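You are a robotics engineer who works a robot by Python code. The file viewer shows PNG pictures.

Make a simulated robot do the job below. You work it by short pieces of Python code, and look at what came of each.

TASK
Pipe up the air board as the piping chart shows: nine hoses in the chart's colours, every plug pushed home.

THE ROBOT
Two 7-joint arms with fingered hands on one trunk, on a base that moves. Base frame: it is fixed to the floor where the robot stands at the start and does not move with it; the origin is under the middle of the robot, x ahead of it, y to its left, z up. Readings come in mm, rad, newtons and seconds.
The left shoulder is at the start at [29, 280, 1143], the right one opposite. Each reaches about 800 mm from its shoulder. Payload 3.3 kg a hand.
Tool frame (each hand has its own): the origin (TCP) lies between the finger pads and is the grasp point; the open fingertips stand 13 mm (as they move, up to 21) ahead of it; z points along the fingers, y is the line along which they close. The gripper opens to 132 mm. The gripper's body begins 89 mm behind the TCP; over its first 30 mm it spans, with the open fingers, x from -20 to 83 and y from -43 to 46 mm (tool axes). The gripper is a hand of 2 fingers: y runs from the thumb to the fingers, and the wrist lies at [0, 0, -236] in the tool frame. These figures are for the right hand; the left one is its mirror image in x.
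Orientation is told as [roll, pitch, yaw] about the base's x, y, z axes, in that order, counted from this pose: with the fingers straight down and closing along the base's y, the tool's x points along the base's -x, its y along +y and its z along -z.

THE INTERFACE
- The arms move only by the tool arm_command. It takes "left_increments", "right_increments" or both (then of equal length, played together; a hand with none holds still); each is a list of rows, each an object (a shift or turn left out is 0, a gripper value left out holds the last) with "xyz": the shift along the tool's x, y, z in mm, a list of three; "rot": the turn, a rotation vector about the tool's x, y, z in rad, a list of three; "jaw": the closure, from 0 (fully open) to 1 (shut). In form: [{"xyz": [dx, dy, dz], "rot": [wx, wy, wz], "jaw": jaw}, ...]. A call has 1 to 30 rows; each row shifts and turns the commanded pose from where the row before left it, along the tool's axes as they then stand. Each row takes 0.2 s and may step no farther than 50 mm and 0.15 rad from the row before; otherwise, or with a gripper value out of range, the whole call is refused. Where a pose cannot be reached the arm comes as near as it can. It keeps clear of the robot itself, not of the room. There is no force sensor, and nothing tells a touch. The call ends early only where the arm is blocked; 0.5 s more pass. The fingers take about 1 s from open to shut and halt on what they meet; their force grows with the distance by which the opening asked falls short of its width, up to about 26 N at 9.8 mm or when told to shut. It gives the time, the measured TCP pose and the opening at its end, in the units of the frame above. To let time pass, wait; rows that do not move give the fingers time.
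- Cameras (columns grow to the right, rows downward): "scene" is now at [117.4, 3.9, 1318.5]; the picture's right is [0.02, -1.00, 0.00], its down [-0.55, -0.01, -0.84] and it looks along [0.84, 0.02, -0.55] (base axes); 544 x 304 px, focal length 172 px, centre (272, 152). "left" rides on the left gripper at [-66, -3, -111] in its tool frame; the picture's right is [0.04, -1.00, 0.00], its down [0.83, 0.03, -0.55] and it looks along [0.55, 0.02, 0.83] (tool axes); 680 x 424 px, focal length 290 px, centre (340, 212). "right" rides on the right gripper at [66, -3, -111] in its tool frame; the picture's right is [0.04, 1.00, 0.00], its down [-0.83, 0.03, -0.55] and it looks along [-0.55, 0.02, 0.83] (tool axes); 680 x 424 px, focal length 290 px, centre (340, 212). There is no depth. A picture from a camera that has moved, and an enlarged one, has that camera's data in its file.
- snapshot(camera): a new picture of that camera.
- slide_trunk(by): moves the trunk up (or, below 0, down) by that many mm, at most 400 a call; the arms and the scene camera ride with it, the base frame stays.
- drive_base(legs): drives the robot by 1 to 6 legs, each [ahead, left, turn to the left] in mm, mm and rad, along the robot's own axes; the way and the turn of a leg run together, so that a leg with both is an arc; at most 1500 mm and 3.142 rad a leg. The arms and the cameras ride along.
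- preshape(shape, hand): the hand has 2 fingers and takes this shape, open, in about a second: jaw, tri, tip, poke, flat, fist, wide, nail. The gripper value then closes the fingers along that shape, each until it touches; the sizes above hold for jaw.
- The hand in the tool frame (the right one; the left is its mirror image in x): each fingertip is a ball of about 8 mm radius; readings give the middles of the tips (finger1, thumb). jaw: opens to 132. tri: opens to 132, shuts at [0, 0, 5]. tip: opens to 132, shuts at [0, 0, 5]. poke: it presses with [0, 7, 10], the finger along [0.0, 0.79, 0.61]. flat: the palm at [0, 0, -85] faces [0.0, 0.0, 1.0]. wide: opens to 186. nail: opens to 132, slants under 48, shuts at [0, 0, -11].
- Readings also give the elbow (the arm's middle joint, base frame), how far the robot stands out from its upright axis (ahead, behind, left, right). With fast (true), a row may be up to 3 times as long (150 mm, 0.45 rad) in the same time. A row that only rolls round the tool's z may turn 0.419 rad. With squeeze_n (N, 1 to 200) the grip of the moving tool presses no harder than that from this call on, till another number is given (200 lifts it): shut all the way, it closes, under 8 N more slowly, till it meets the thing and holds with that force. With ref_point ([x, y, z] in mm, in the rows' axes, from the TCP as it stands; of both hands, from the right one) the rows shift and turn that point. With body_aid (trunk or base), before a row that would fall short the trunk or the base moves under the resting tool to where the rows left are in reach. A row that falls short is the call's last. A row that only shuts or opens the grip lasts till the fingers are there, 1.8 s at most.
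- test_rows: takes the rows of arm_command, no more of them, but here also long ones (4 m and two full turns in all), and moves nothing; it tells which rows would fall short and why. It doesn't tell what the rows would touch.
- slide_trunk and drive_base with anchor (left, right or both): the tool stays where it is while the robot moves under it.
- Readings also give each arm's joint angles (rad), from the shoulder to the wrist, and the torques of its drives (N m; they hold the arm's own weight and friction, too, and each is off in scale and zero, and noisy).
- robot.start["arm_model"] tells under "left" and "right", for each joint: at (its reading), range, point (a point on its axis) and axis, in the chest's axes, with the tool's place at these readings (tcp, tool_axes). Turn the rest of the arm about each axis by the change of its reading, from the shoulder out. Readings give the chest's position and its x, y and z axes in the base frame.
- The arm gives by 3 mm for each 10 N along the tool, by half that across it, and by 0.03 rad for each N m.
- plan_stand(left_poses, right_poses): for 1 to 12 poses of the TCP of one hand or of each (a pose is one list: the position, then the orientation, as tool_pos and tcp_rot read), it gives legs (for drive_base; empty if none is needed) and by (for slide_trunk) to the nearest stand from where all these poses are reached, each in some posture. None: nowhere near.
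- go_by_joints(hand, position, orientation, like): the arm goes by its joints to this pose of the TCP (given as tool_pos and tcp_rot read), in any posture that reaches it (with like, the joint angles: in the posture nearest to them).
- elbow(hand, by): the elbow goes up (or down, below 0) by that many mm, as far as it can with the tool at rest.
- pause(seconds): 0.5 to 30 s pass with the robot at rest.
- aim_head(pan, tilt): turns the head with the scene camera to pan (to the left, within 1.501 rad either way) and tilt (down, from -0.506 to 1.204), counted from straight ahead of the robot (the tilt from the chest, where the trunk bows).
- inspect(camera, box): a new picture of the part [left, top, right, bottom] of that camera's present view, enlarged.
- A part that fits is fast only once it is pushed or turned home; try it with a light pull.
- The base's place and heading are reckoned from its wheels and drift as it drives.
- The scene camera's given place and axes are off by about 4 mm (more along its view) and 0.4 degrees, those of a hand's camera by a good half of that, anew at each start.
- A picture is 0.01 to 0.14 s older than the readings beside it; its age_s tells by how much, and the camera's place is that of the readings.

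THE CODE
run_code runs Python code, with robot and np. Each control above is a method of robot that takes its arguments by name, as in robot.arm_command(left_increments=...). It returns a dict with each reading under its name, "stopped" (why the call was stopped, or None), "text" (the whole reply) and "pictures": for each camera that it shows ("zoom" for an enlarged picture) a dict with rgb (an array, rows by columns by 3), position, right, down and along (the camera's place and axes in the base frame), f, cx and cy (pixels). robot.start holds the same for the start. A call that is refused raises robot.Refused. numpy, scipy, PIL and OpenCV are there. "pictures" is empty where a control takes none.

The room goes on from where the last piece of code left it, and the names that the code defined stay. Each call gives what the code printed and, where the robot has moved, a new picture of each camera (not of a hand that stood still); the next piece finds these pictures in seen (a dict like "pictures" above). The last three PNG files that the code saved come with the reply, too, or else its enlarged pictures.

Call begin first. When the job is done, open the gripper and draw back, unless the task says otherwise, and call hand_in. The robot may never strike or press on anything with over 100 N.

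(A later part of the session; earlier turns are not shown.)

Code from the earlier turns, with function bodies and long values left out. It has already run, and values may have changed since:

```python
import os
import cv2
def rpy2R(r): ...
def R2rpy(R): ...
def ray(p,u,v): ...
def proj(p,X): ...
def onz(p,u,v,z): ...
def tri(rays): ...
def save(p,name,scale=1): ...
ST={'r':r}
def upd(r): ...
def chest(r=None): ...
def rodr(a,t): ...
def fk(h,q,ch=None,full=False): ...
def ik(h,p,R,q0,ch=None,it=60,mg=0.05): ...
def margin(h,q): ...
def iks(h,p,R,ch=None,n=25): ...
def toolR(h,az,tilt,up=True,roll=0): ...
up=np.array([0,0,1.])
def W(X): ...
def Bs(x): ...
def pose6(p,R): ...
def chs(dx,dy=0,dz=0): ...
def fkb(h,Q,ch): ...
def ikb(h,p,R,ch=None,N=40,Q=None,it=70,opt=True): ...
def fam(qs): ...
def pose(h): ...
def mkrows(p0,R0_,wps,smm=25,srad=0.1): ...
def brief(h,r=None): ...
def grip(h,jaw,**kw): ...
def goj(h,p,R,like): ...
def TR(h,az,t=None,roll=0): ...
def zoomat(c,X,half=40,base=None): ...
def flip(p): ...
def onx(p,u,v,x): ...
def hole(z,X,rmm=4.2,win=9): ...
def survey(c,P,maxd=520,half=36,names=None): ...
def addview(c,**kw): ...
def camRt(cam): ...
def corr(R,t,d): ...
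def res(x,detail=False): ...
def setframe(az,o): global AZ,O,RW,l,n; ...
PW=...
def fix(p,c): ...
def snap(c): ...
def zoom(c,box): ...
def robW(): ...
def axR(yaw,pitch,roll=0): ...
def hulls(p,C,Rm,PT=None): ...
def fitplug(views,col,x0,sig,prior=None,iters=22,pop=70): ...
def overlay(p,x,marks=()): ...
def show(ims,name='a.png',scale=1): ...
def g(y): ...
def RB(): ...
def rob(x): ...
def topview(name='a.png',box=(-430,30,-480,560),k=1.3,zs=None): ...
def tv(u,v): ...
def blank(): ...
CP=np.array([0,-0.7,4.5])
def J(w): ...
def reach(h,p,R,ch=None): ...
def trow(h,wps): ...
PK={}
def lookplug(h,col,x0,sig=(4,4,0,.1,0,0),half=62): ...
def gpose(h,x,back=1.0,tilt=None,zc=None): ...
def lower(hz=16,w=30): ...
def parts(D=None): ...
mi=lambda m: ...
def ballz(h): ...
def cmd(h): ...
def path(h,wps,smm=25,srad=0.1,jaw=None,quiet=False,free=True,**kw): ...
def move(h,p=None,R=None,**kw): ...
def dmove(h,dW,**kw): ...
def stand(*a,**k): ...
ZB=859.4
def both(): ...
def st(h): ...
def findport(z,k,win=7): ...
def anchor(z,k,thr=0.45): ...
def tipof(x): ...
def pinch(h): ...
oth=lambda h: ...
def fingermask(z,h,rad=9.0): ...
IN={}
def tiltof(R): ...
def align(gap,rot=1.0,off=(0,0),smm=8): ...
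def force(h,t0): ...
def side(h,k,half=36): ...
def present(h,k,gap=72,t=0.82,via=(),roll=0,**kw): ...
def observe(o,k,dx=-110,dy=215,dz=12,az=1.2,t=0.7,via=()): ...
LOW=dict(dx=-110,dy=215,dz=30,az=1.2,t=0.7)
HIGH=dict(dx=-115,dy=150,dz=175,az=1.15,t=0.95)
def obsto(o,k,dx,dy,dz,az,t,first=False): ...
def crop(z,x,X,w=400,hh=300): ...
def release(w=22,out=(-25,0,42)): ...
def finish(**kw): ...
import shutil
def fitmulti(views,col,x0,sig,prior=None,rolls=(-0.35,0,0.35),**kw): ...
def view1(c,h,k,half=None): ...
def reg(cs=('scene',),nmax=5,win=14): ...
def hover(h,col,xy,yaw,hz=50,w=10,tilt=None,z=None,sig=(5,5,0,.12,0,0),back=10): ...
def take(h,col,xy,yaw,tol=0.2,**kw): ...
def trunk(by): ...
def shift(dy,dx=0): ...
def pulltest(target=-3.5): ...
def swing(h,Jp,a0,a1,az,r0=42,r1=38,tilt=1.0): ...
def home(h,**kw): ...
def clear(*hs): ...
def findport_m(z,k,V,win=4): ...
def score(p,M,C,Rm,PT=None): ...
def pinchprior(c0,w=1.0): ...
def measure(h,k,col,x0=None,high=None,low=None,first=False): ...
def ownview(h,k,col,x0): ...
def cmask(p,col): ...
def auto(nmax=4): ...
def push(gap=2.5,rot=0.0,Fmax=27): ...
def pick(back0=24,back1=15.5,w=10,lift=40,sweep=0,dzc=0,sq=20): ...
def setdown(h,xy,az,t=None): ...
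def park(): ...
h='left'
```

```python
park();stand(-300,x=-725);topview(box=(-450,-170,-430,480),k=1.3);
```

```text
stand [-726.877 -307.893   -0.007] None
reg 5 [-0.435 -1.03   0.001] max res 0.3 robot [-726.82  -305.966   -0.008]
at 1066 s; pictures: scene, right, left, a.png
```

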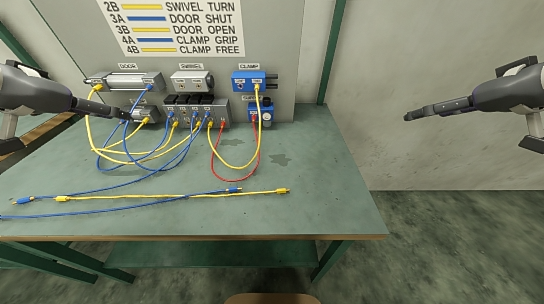

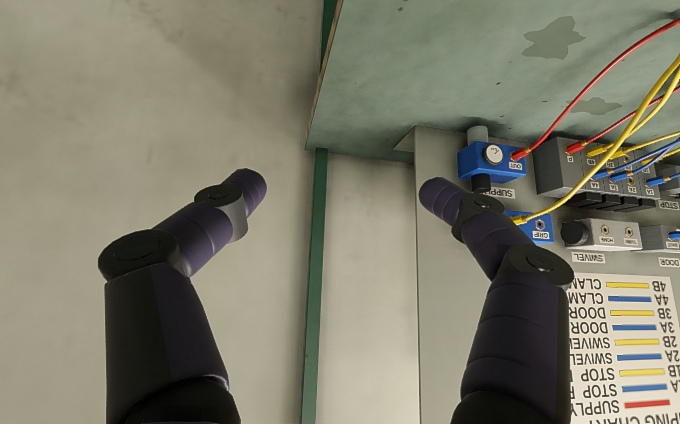

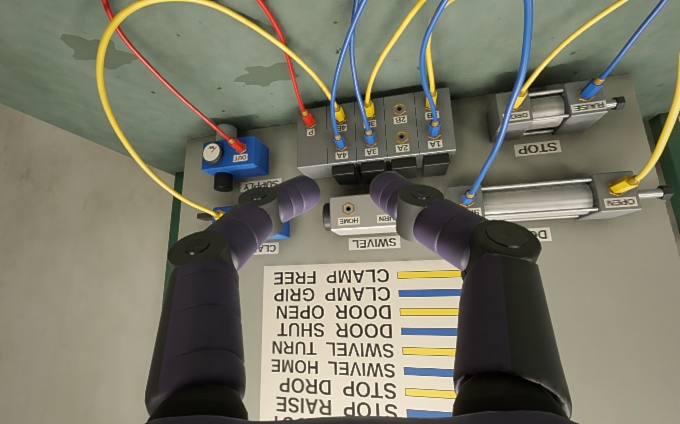

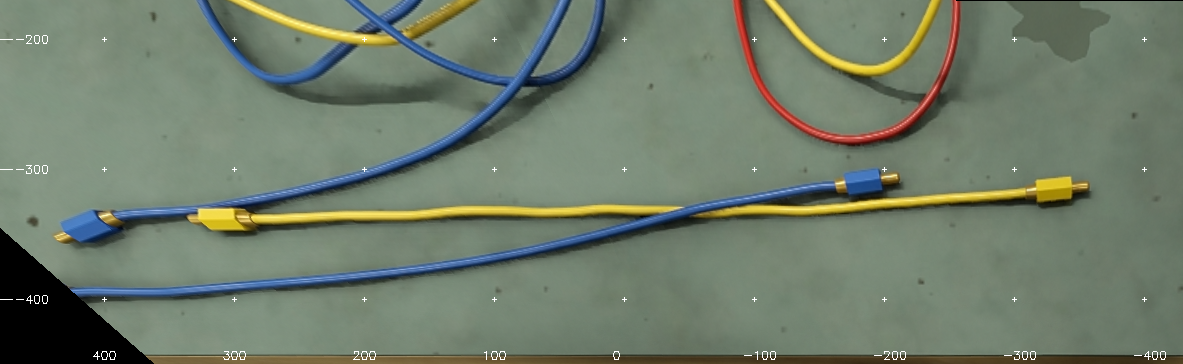

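```python
R=TR(h,-1.53,0.87);p=Bs([-324,-240,ZB+0.6])-R@CP
path(h,[(p+up*130,R),(p+up*14,R)],smm=30,srad=0.13,jaw=J(14),quiet=True);move(h,p,R,smm=5,free=False,quiet=True);print(ballz(h))
dmove(h,[-42,0,0],smm=7,quiet=True);dmove(h,[3,0,0],quiet=True);dmove(h,[0,0,45],smm=12,free=True,quiet=True)
x=hover(h,'b',(-310,-183),-1.5)
```

```text
[859.9 860.6]
(0.69, array([ 1.65,  0.81, -1.88,  1.8 , -0.62,  0.31, -0.41]))
left W [-312.9 -172.   911. ] rot [-0.002  0.751  1.963] w 10.0 q [ 1.92  0.82 -2.07  1.89 -0.53  0.39 -0.27] t 1075.0 
plug [-310.617 -185.556  856.7     -1.423    0.       0.   ] [383]
at 1075 s; pictures: scene, left, a.png
```

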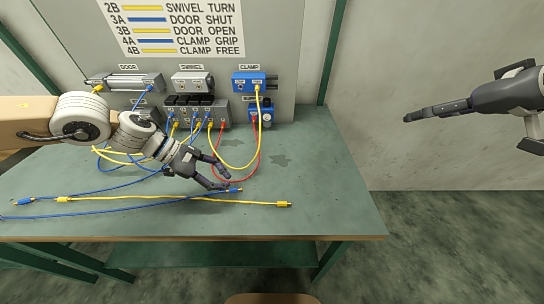

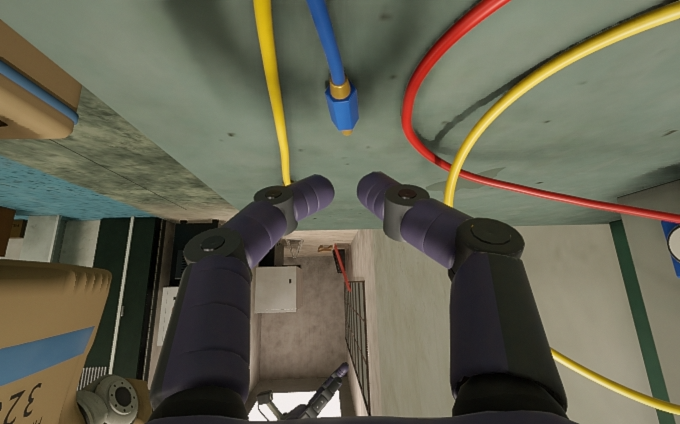

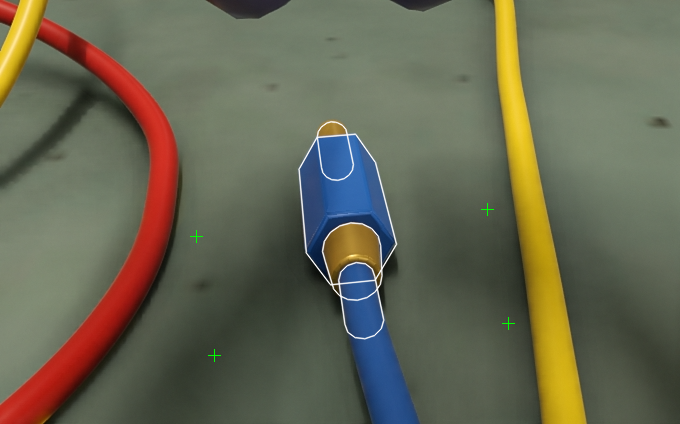

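```python
pick(lift=90)
move(h,Bs([-400,-168,945]),TR(h,-1.57),smm=10,quiet=True);setdown(h,(-403,-170),-1.57)
park();stand(450,x=-720);topview(box=(-450,-150,-400,560),k=1.2);
```

```text
[1.3 0.6] [859.5 859.8] [859.4 860.2] [861.2 862.2] tips [[-0.3, 8.0, 7.6], [0.0, -7.7, 6.1]]
stand [-715.98   469.602   -0.006] None
reg 3 [ 2.259 20.15  -0.   ] max res 0.2 robot [-718.261  449.416   -0.006]
at 1101 s; pictures: scene, right, left, a.png
```

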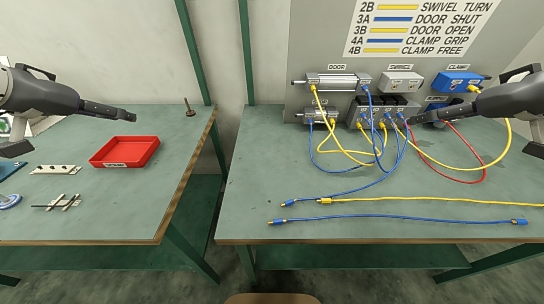

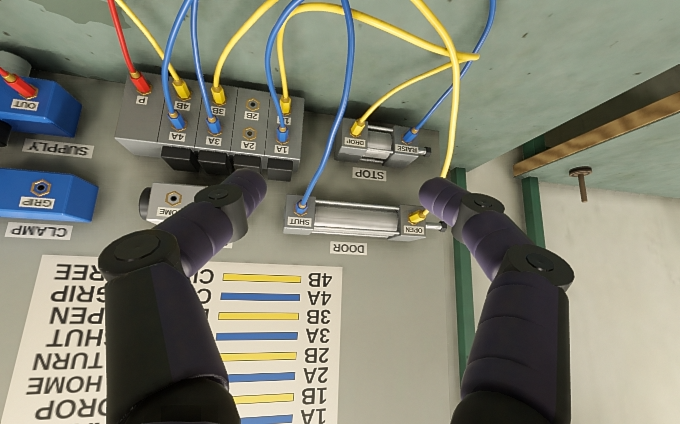

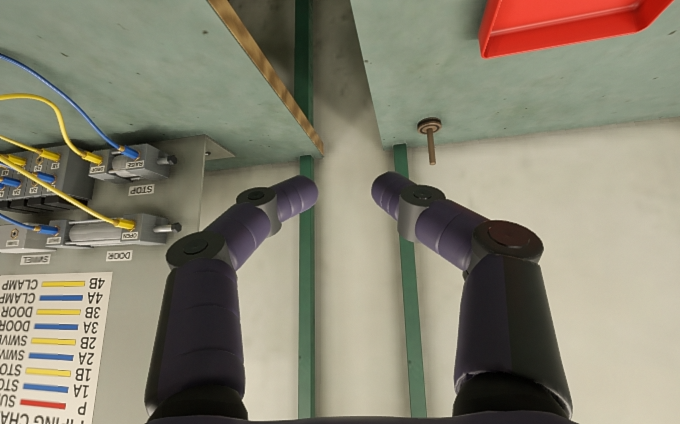

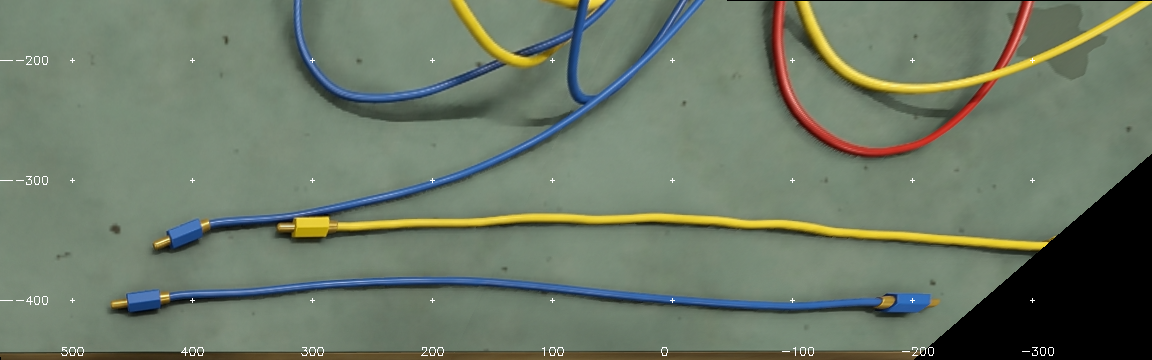

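```python
h='right'
if take(h,'b',tv(186,234),1.95,back0=23,w=11) and PK['gap']>15.0:
    shutil.copy('a.png','b.png');os.remove('a.png')
    move(h,Bs([-330,300,990]),TR(h,1.2),smm=15,quiet=True)
    trunk(100);shift(-200)
    p=W(cmd(h)[0]);move(h,Bs([-320,p[1]-30,1160]),TR(h,0.6),smm=12,quiet=True)
    shift(-250);p=W(cmd(h)[0]);move(h,Bs([-225,-185,1130]),TR(h,0.25),smm=12)
    stand(0,x=-676)
    present(h,'GRIP',t=0.85,gap=80,via=[(Bs([-125,-190,1070]),TR(h,0.05))])
    x=measure(h,'GRIP','b',first=True,low=dict(dz=55,dy=290,dx=-95,az=1.3))
```

```text
(0.64, array([ 1.69,  0.46, -1.93,  1.59, -0.66,  0.58, -0.63]))
right W [-339.7  394.4  910.4] rot [-0.003 -0.746  2.275] w 9.1 q [ 1.87  0.49 -2.    1.66 -0.59  0.67 -0.52] t 1104.7 
plug [-346.605  405.176  856.7      1.949    0.       0.   ] [359]
[ 0.7 -0.4] [858.8 858.5] [860.  860.7] [859.8 860.8] tips [[0.2, 7.9, 3.9], [-0.5, -9.9, 4.0]]
trunk [-708.  454. 1244.] [0.9506, 0.3099, -0.0174] None [array([-295.,  768., 1207.]), array([-330.,  299., 1089.])]
right W [-225.3 -184.6 1129.7] rot [-0.003 -0.749  0.575] w 1.0 q [ 2.09  0.65 -1.7   2.1  -1.25 -0.27  1.21] t 1124.4 
stand [-679.05     3.202   -0.001] None
reg 5 [ 1.201 -8.805  0.   ] max res 0.2 robot [-680.246   12.242   -0.001]
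right W [ -83.4 -188.5 1052.7] rot [ 0.002 -0.719  0.329] w 0.7 q [ 1.86  0.42 -1.8   1.53 -1.12 -0.39  1.06] t 1128.3 
tip-port [-35.2  21.6  19.3] (side only [-2.6 -1.1] ) yaw,pitch,roll [0.503 0.41  0.319] pinch-centre [-22.4  -7.9  -5.2] anch [0.87, 0.77, 0.64] [-0.3  0.1 -1.2] sc [293, -102, 1659]
at 1133 s; pictures: scene, right, left, b.png, m.png
```

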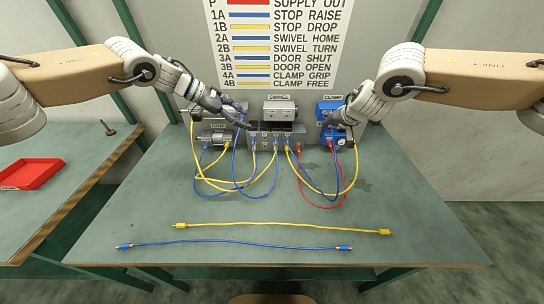

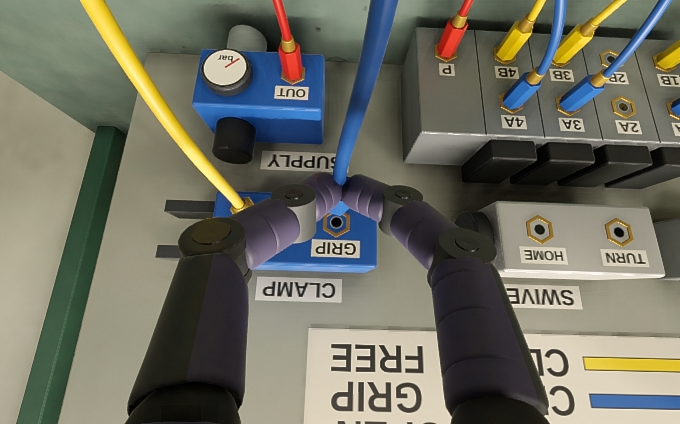

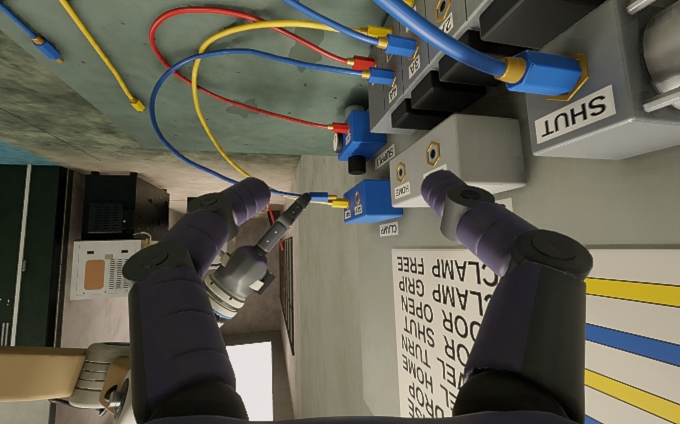

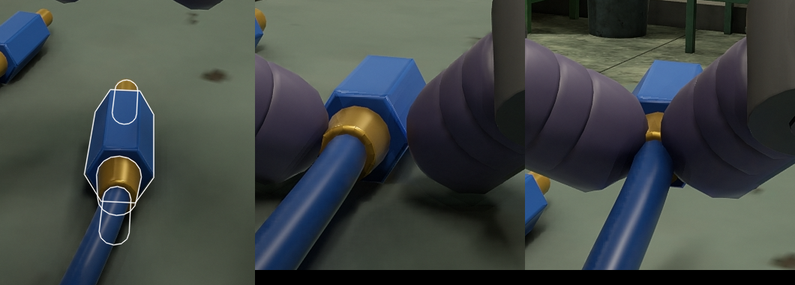

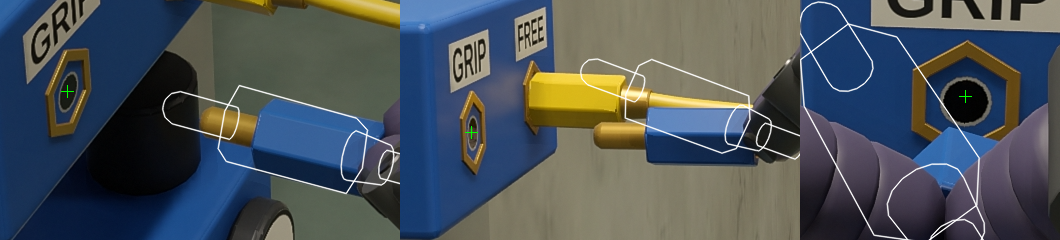

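```python
vs=IN['views'];ims=[]
for z,w_ in zip(vs,(400,400,260)):
    im=cv2.GaussianBlur(z['rgb'],(0,0),1.0).astype(np.float32);rb=im[...,0]/(im[...,2]+1);zz=dict(z);zz['rgb']=cv2.applyColorMap(np.clip(rb/0.45*255,0,255).astype(np.uint8),cv2.COLORMAP_JET)[...,::-1].copy()
    xs=np.array([-61,-192,1044.,0,0,0]);ims.append(crop(zz,xs,Bs(PW['GRIP']),w_,240))
show(ims)
```

```text
at 1133 s; pictures: a.png
```

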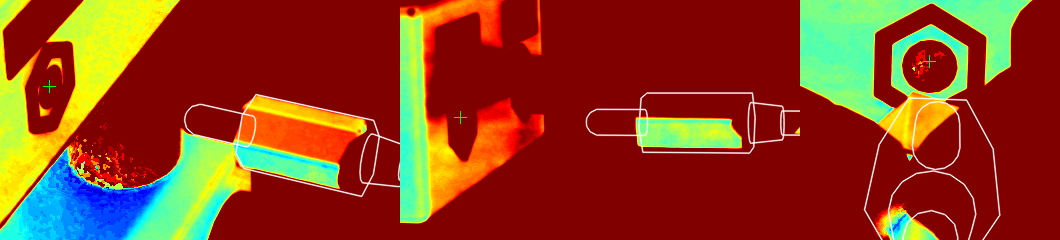

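```python
_cm3=cmask;BLUE={'on':True}
def cmask(p,col):
    M=_cm3(p,col)
    if BLUE['on'] and col=='b':
        im=cv2.GaussianBlur(p['rgb'],(0,0),1.0).astype(np.float32);rb=im[...,0]/(im[...,2]+1);w=1/(1+np.exp(np.clip((rb-0.262)/0.01,-20,20)))
        if 'cut' in p: M[0]=np.where(M[0]>0,M[0]*(1-2*w),M[0]).astype(np.float32)
        elif W(p['position'])[2]>1200: M[0]=np.where(M[0]>0,M[0]*(1-w),M[0]).astype(np.float32)
    return M
x=measure(h,'GRIP','b',low=dict(dz=70,dy=290,dx=-95,az=1.3))
```

```text
tip-port [-32.1  -2.1  -0.9] (side only [-3.3 -1.5] ) yaw,pitch,roll [-0.047 -0.009  0.213] pinch-centre [-20.5   1.5   4.1] anch [0.86, 0.65, 0.64] [-0.3  0.1 -1.2] sc [306, 336, 303]
at 1137 s; pictures: scene, left, m.png
```

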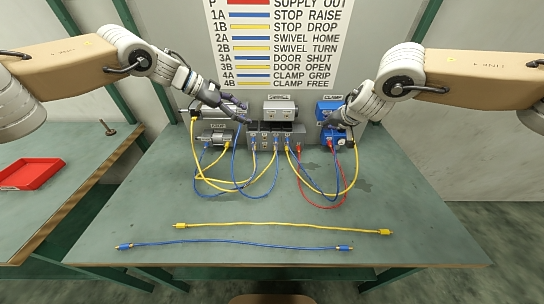

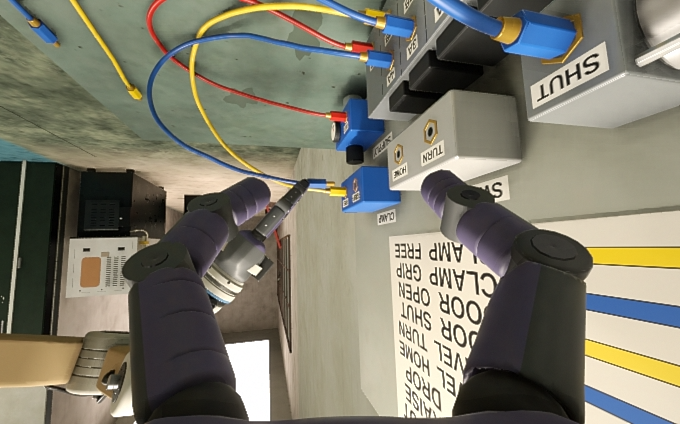

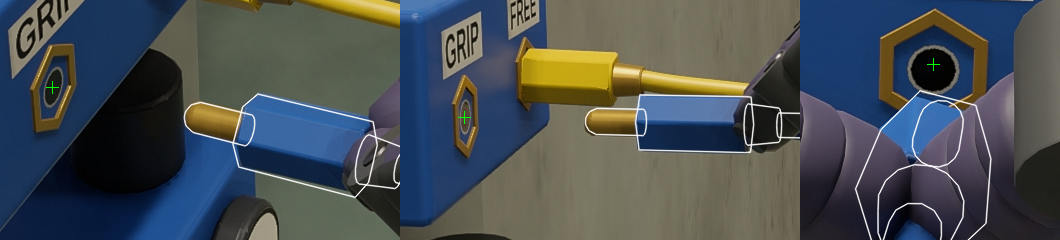

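```python
x1=align(11,rot=0.7);x=measure(h,'GRIP','b',x1);e=tipof(x)-PW['GRIP']
if IN['good'] and np.abs(e[1:]).max()<3: auto(4)
```

```text
tilt 0.84
tip-port [-10.8   0.8  -0.6] (side only [3.  0.5] ) yaw,pitch,roll [-0.041 -0.028  0.247] pinch-centre [-20.3   0.6   3.7] anch [0.84, 0.63, 0.78] [-0.5  0.4 -2. ] sc [322, 344, 256]
tilt 0.82
tip-port [ -4.3 -10.3  -8.9] (side only [-10.8  -9. ] ) yaw,pitch,roll [-0.2   -0.181  0.084] pinch-centre [-23.9   3.6   6.8] anch [0.87, 0.64, 0.71] [-0.5 -0.4 -2.4] sc [309, 416, 32]
tilt 0.7
tip-port [-13.1   7.9  -0. ] (side only [8.1 0.2] ) yaw,pitch,roll [ 0.147 -0.001  0.01 ] pinch-centre [-20.3  -3.    5.6] anch [0.86, 0.65, 0.0] [0.6 0.6 3.8] sc [380, 431, 3]
tilt 0.7
tip-port [-9.1  5.8  3.2] (side only [4.1 2. ] ) yaw,pitch,roll [0.113 0.065 0.003] pinch-centre [-20.5  -2.1   5.1] anch [0.86, 0.63, 0.61] [-0.2  0.6 -1. ] sc [278, 415, 19]
tilt 0.74
tip-port [-55.3 -49.6  -1.1] (side only [-49.1  -2. ] ) yaw,pitch,roll [-1.531 -0.199  0.34 ] pinch-centre [-0.9 20.6  4.4] anch [0.86, 0.63, 0.32] [-0.2 -0.4 -1.4] sc [0, 0, 0]
fit doubtful
at 1159 s; pictures: scene, right, m.png
```

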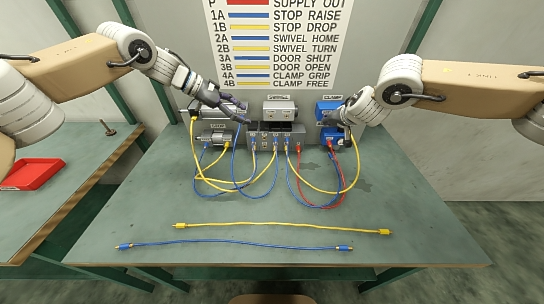

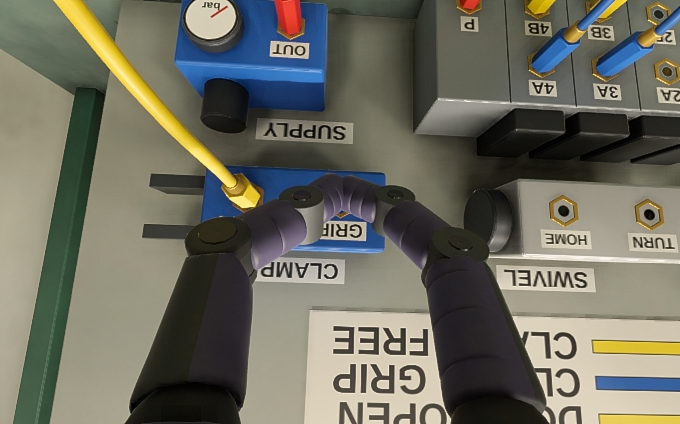

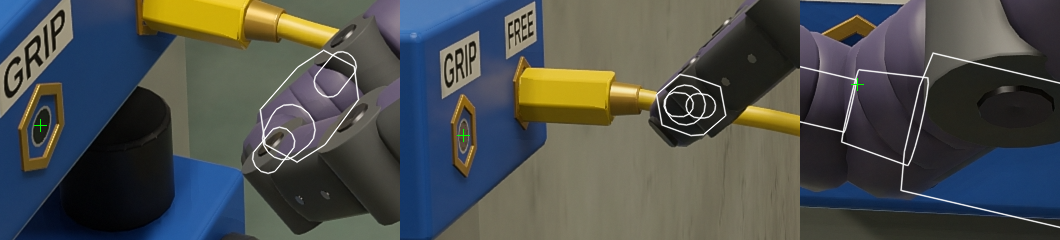

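```python
grip(h,J(40));park();reg();topview(box=(-450,30,-430,200),k=1.5);
```

```text
trunk [-669.    9. 1143.] [0.9478, 0.3159, -0.0443] None [array([-261.,  331., 1113.]), array([-261., -309., 1112.])]
reg 5 [0. 0. 0.] max res 0.0 robot [-680.468   12.211   -0.001]
at 1170 s; pictures: scene, right, left, a.png
```

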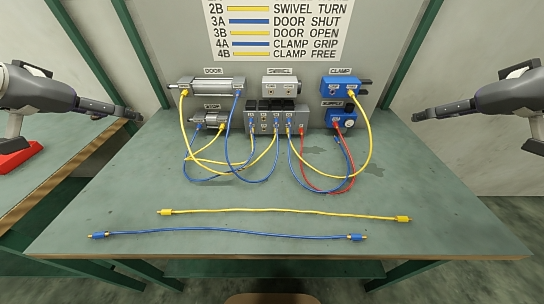

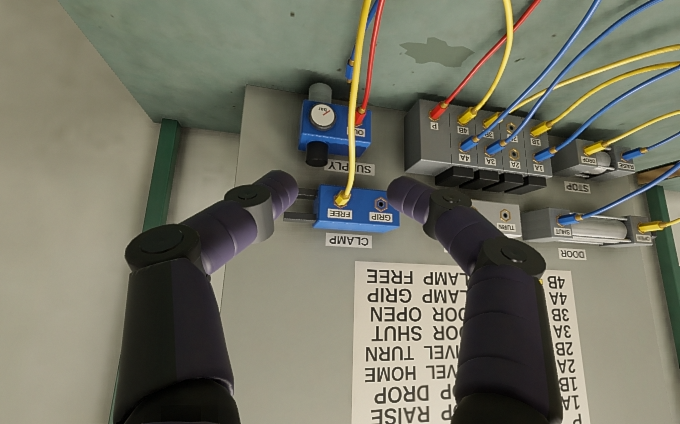

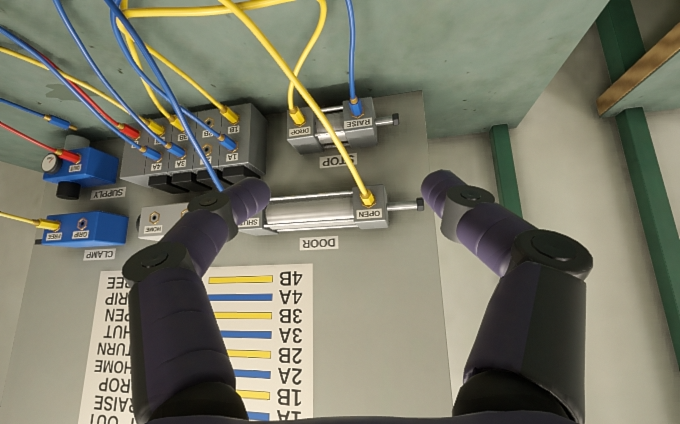

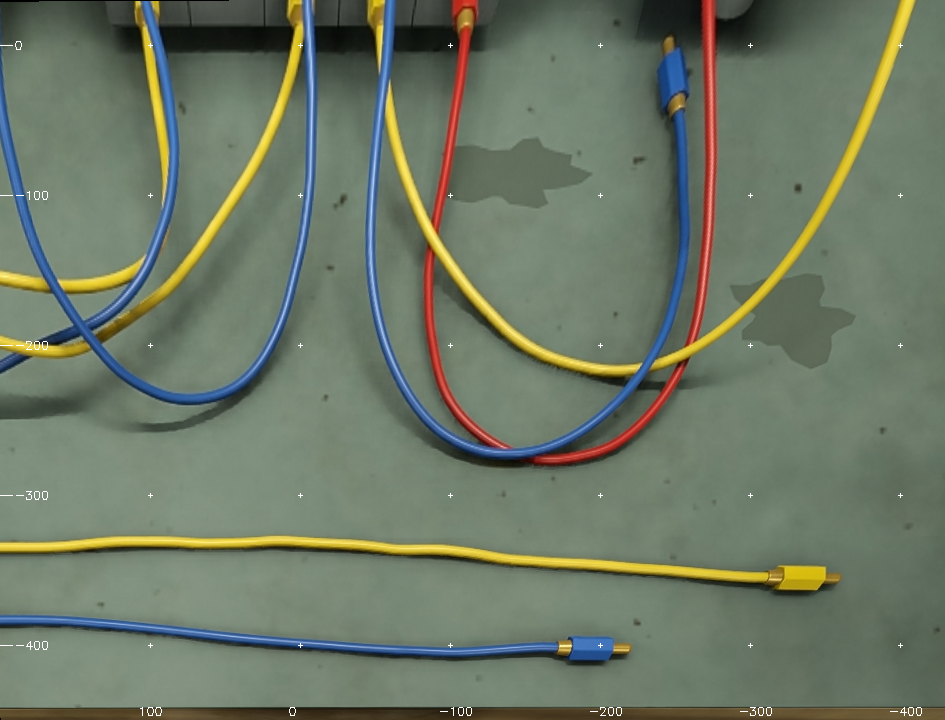

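```python
BLUE['on']=False
def auto(nmax=4):
    h,k,col=IN['h'],IN['k'],IN['col']
    for i in range(nmax):
        x=IN['x'];e=tipof(x)-PW[k];big=np.abs(x[3:5]).max()>0.1 or np.abs(e[1:]).max()>5
        x1=align(8.5 if big else 6.5,rot=0.6 if np.abs(x[3:5]).max()>0.035 else 0,off=np.clip(0.25*e[1:],-0.8,0.8));x=measure(h,k,col,x1);e=tipof(x)-PW[k]
        if not IN['good'] or np.abs(e[1:]).max()>6: print('fit doubtful');return
        if np.abs(e[1:]).max()<2.0 and np.abs(x[3:5]).max()<0.065 and e[0]>-10.5:
            x=x.copy();x[1:3]-=0.2*e[1:];IN['x']=x;return finish(rot=0.4)
    print('not settled')
h='left';Y1R=tv(802,578)-[1,-2]
stand(-430,x=-715);TILT=0.9
if take(h,'y',Y1R,-1.62) and PK['gap']>15.5:
    shutil.copy('a.png','b.png');os.remove('a.png')
    path(h,[(Bs([-320,-260,1000]),TR(h,-1.0)),(Bs([-250,-240,1030]),TR(h,-0.5))],smm=22,srad=0.1,quiet=True)
    stand(-140,x=-680)
    present(h,'B2',t=0.92,gap=66,via=[(Bs([-120,48,1010]),TR(h,-0.05)),(Bs([-72,48,950]),TR(h,0,0.92))])
    x=measure(h,'B2','y',first=True,high=dict(dx=-135,dy=205,dz=160,az=1.1,t=0.85),low=dict(dx=-215,dy=185,dz=175,az=0.85,t=0.85))
```

```text
stand [-712.354 -422.585    0.001] None
reg 4 [-0.779 -8.14   0.002] max res 0.3 robot [-712.453 -412.934   -0.001]
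(0.56, array([ 1.65,  0.7 , -1.82,  1.96, -0.72,  0.18, -0.33]))
left W [-355.3 -324.   912.8] rot [-0.002  0.672  1.848] w 9.8 q [ 1.81  0.73 -1.79  2.03 -0.77  0.27 -0.21] t 1175.9 
plug [-355.734 -329.723  856.7     -1.586    0.       0.   ] [346]
[ 0.4 -0.6] [861.9 861.6] [861.4 861.1] [861.2 860.9] [861.  860.7] [860.2 860.9] [861.5 862.4] tips [[0.4, 12.1, 5.2], [-0.5, -5.1, 4.3]]
stand [-684.121 -129.412    0.011] None
reg 5 [ 0.507  6.942 -0.   ] max res 0.3 robot [-684.561 -136.693    0.011]
left W [-68.9  45.7 896. ] rot [-0.004  0.652 -2.818] w 0.3 q [ 1.82  0.28 -1.93  1.32 -1.   -0.3   1.03] t 1192.4 
tip-port [-16.9   0.8   5.2] (side only [7.4 0.7] ) yaw,pitch,roll [ 0.15   0.159 -0.786] pinch-centre [-22.2  -3.9   0.4] anch [0.81, 0.8, 0.58] [-0.3 -1.9 -1.2] sc [214, -53, 973]
at 1196 s; pictures: scene, right, left, b.png, m.png
```

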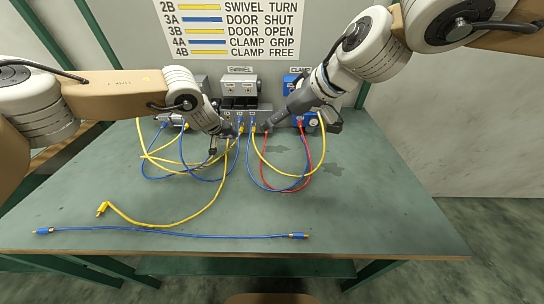

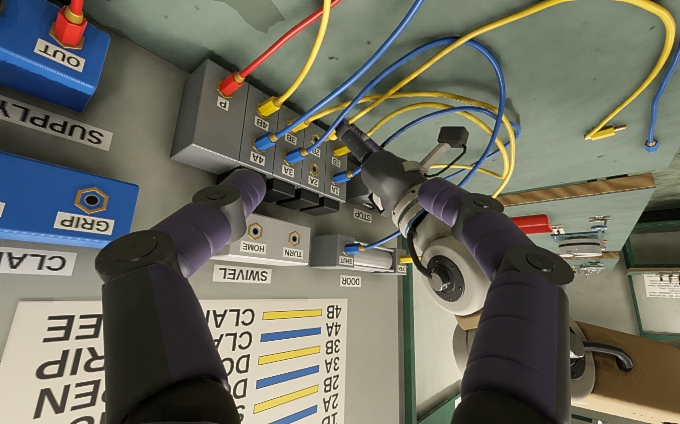

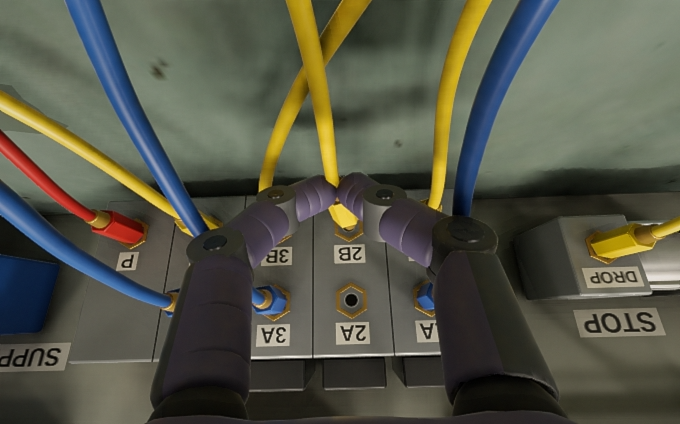

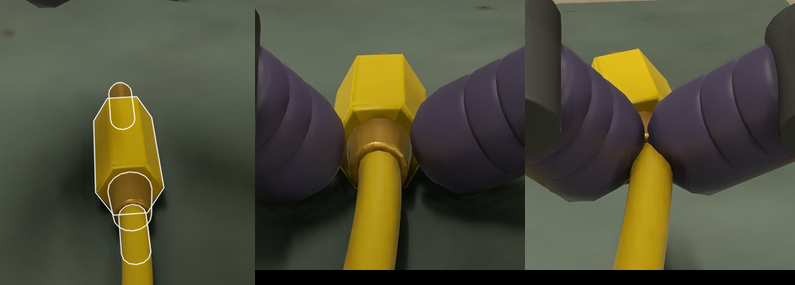

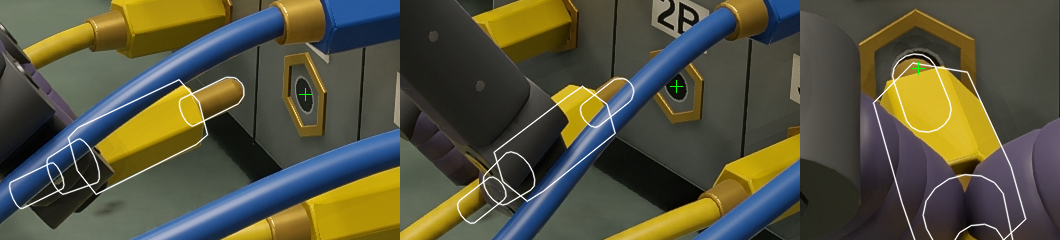

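```python
import inspect as _i
print(HIGH,LOW)
x1=align(9.5,rot=0.7)
IN['hl']=({'dx': -115, 'dy': 215, 'dz': 140, 'az': 1.2, 't': 0.85},{'dx': -135, 'dy': 205, 'dz': 160, 'az': 1.1, 't': 0.85})
x=measure('left','B2','y',x1);print(IN['good'],ST['r']['left_fingertips'])
```

```text
{'dx': -120, 'dy': 175, 'dz': 170, 'az': 1.15, 't': 0.95} {'dx': -110, 'dy': 215, 'dz': 30, 'az': 1.2, 't': 0.7}
tilt 1.03
tip-port [-9.1  0.3  1. ] (side only [-7.7  6.1] ) yaw,pitch,roll [ 0.031  0.    -0.049] pinch-centre [-19.9   0.2   2. ] anch [0.55, 0.79, 0.48] [-0.3 -0.1 -0.7] sc [296, 228, 919]
False [[-0.3, 11.1, 4.5], [-0.5, -5.2, 5.6]]
at 1199 s; pictures: scene, right, left, m.png
```

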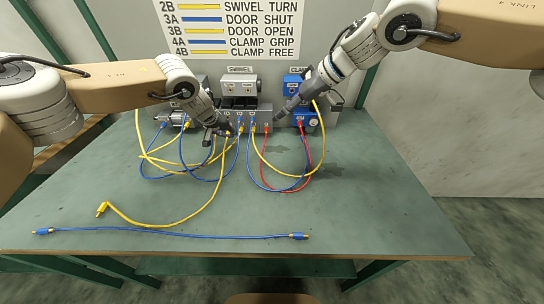

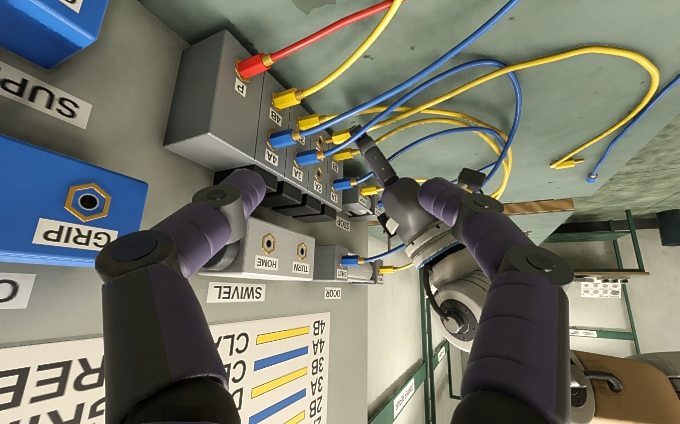

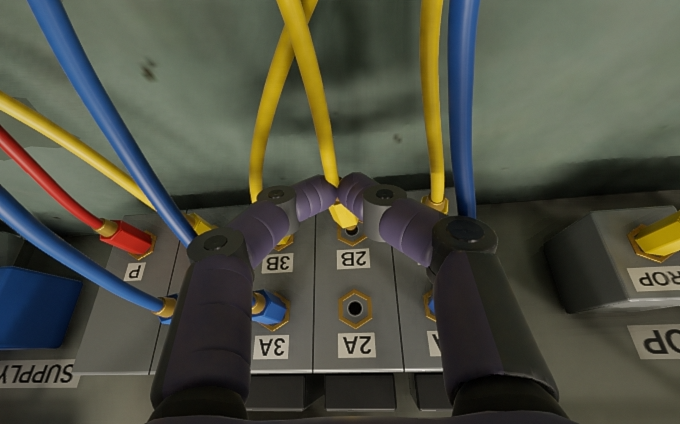

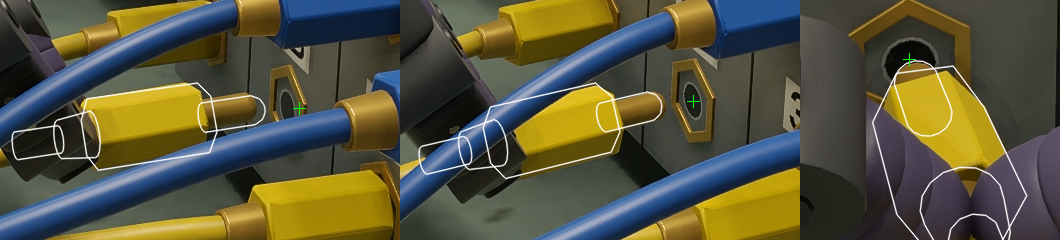

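```python
x1=align(7.5,rot=0.0)
IN['hl']=({'dx': -127, 'dy': 209, 'dz': 152, 'az': 1.14, 't': 0.85},{'dx': -112, 'dy': 205, 'dz': 160, 'az': 1.2, 't': 0.85})
x=measure('left','B2','y',x1);print(IN['good'],ST['r']['left_fingertips'])
```

```text
tilt 1.03
tip-port [-7.1  2.5  1.3] (side only [ 7.5 -2.4] ) yaw,pitch,roll [ 0.029  0.084 -0.18 ] pinch-centre [-21.6   0.5   2.2] anch [0.79, 0.69, 0.59] [-0.4  0.4 -1. ] sc [320, 364, 931]
True [[-0.3, 11.1, 4.5], [-0.1, -4.3, 4.8]]
at 1201 s; pictures: scene, right, m.png
```

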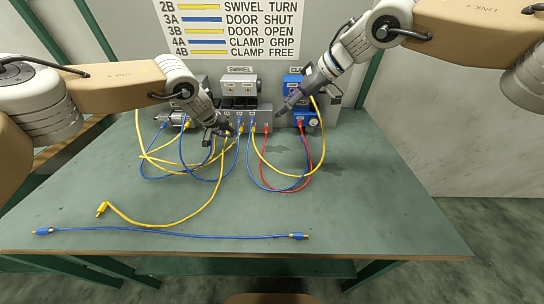

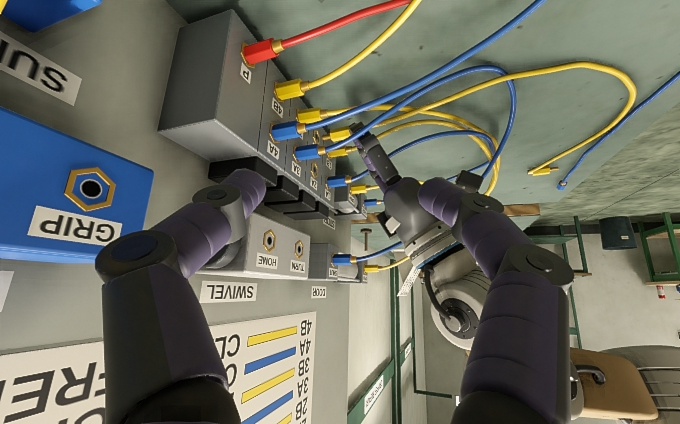

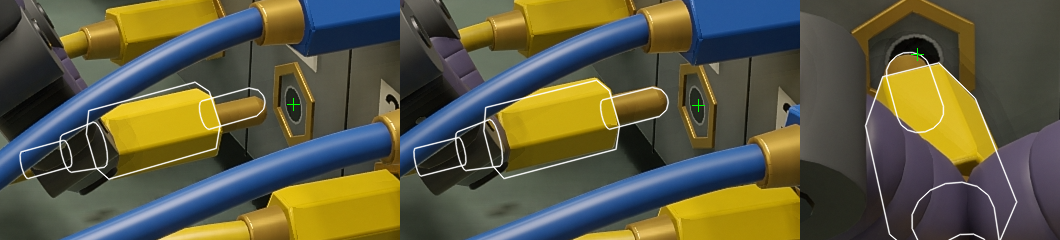

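```python
x=IN['x'].copy();e=tipof(x)-PW['B2'];x[1:3]-=0.15*e[1:];IN['x']=x
finish(rot=0.4);print(ST['r']['left_fingertips'],IN['ok'])
```

```text
tilt 1.06
1.5mm:2N 3.3mm:3N 5.8mm:8N 9.9mm:11N 11.9mm:16N 12.2mm:18N 16.0mm:20N  [20.1 -3.4 -2.6]
pull [-7.4 -1.   0.1] pinch moved -2.9
[[0.1, 18.8, 4.7], [0.3, -18.9, 5.0]] True
at 1213 s; pictures: scene, left, a.png
```

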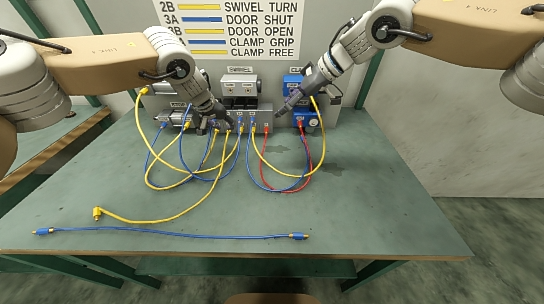

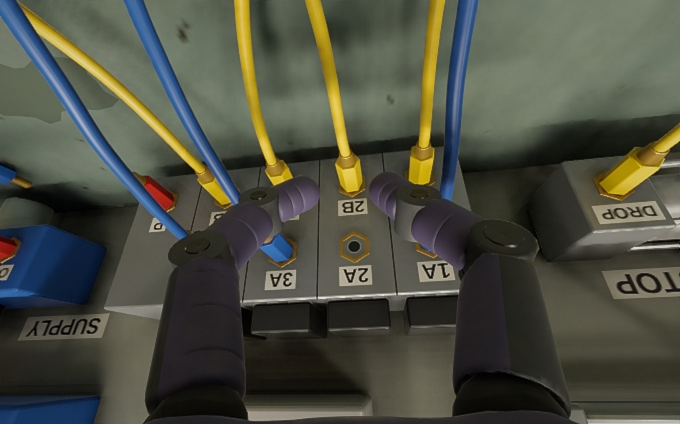

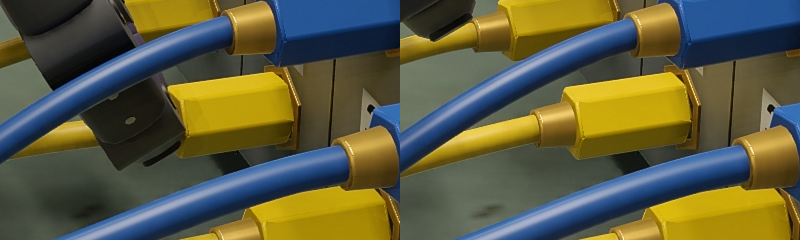

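```python
dmove('left',[-50,0,70],smm=18,free=True,quiet=True)
park();topview(box=(-470,0,-400,560),k=1.3)
```

```text
at 1222 s; pictures: scene, right, left, a.png
```

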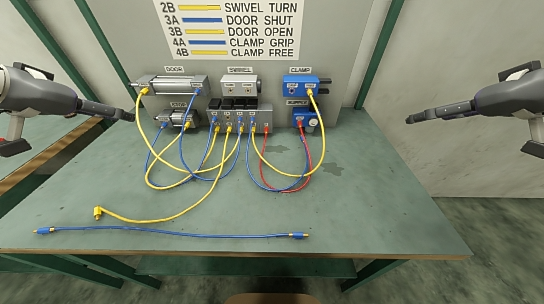

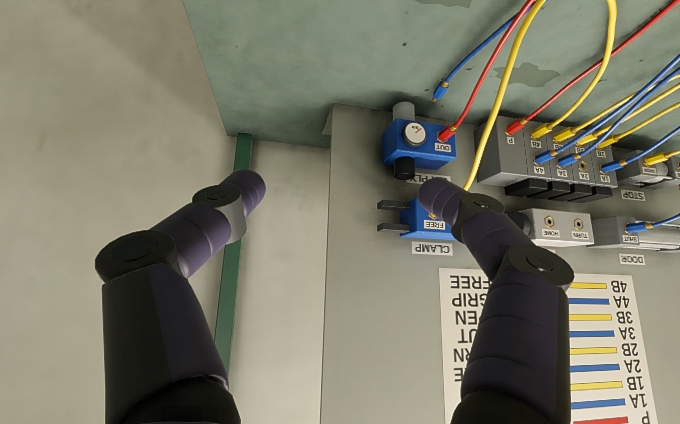

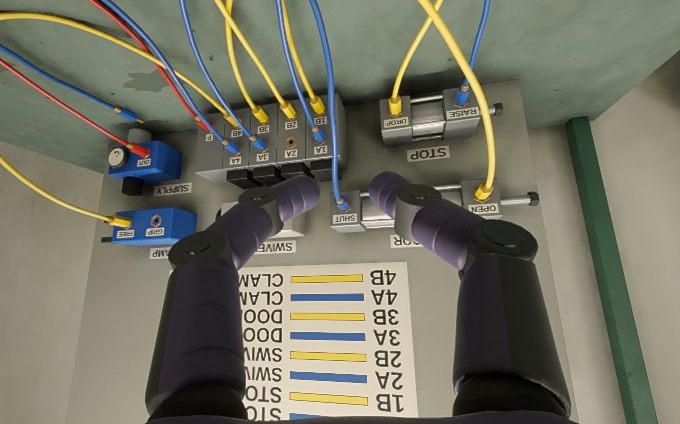

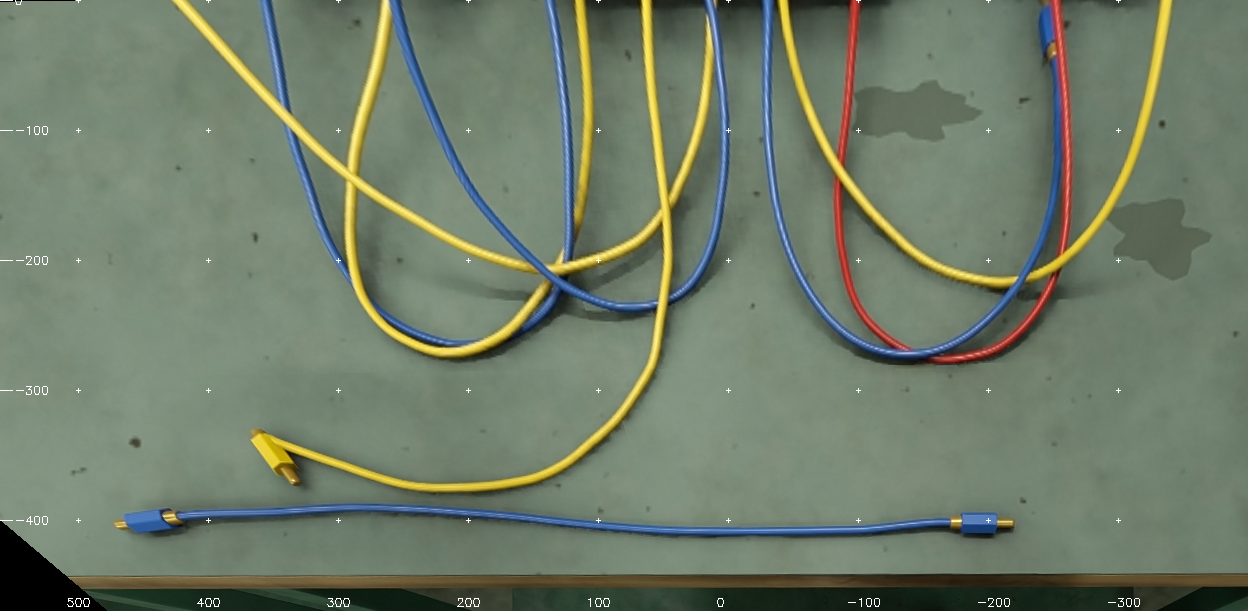

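```python
print(tv(980,523))
stand(-294,x=-750)
ok=take('left','b',np.array([-402,-193]),-1.57);print(ok,PK.get('gap'),PK['x'])
```

```text
[-402.308 -193.846]
stand [-756.688 -294.42     0.018] None
reg 4 [-1.589 -1.573  0.001] max res 0.4 robot [-755.289 -292.356    0.017]
(0.49, array([ 1.71,  0.75, -1.9 ,  2.02, -0.66,  0.17, -0.29]))
left W [-402.8 -178.9  911.7] rot [-0.001  0.67   1.893] w 10.1 q [ 2.    0.76 -2.08  2.1  -0.56  0.28 -0.16] t 1227.0 
plug [-402.001 -195.232  856.7     -1.578    0.       0.   ] [421]
[-2.8  0.2] [861.3 860.5] [860.6 859.6] [860.6 860.1] tips [[-0.3, 8.5, 4.1], [-0.5, -9.0, 3.8]]
True 17.5 [-402.001 -195.232  856.7     -1.578    0.       0.   ]
at 1235 s; pictures: scene, right, left, a.png
```

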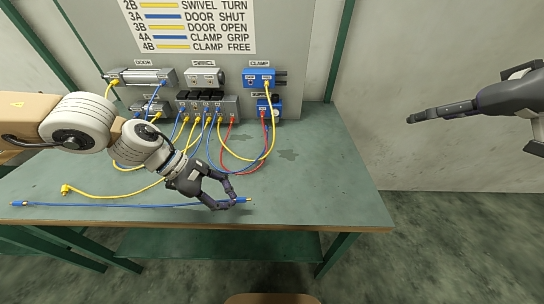

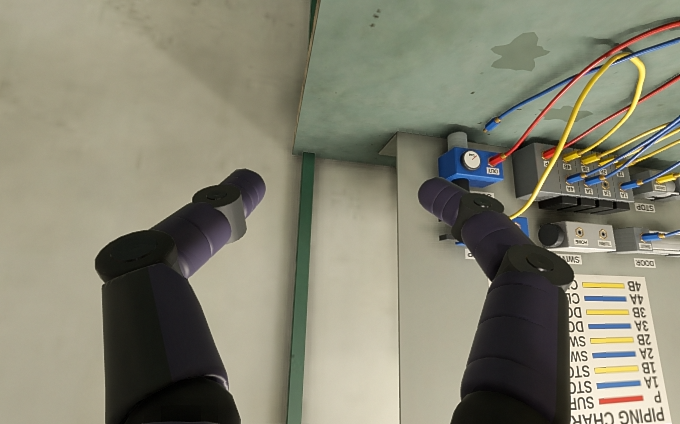

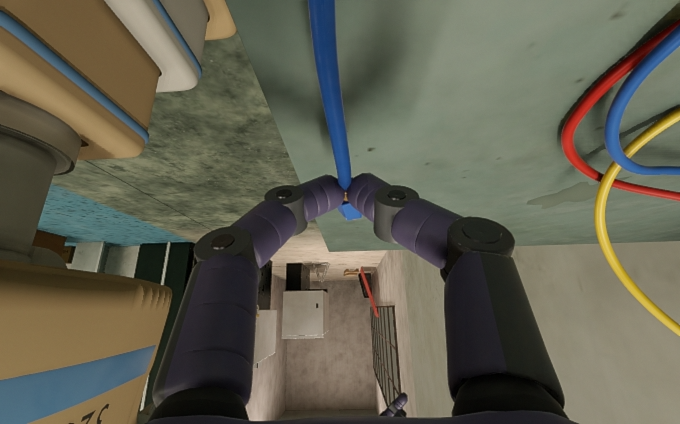

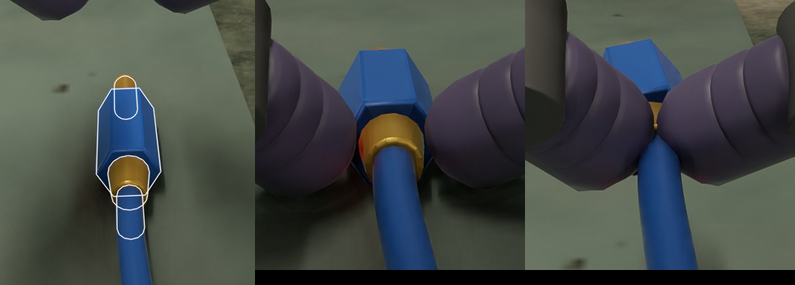

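```python
h='left'
def P_(w,az,t=0.85):
    R=TR(h,az,t);return (Bs(w)-R@CP,R)
path(h,[P_([-385,-165,950],-1.5,0.9),P_([-340,-140,985],-1.3)],smm=16,srad=0.08,quiet=True)
shift(50,75)
p=W(pinch(h));print(p)
path(h,[P_([p[0]+30,p[1]-10,1015],-0.9)],smm=16,srad=0.08,quiet=True)
shift(50)
p=W(pinch(h));print(p)
path(h,[P_([p[0]+35,p[1]-10,1020],-0.45)],smm=16,srad=0.08,quiet=True)
stand(-142,x=-680)
print(W(pinch(h)),ST['r']['left_fingertips'])
```

```text
[-260.609  -89.808  985.769]
[-231.713  -48.795 1013.771]
stand [-679.845 -137.661   -0.001] None
reg 4 [1.113 4.051 0.   ] max res 0.1 robot [-680.976 -141.625   -0.001]
[-202.474  -22.697 1019.617] [[-0.3, 7.0, 3.7], [-0.5, -9.0, 3.8]]
at 1245 s; pictures: scene, right, left, 2197_zoom.png, 2198_zoom.png, 2199_zoom.png
```

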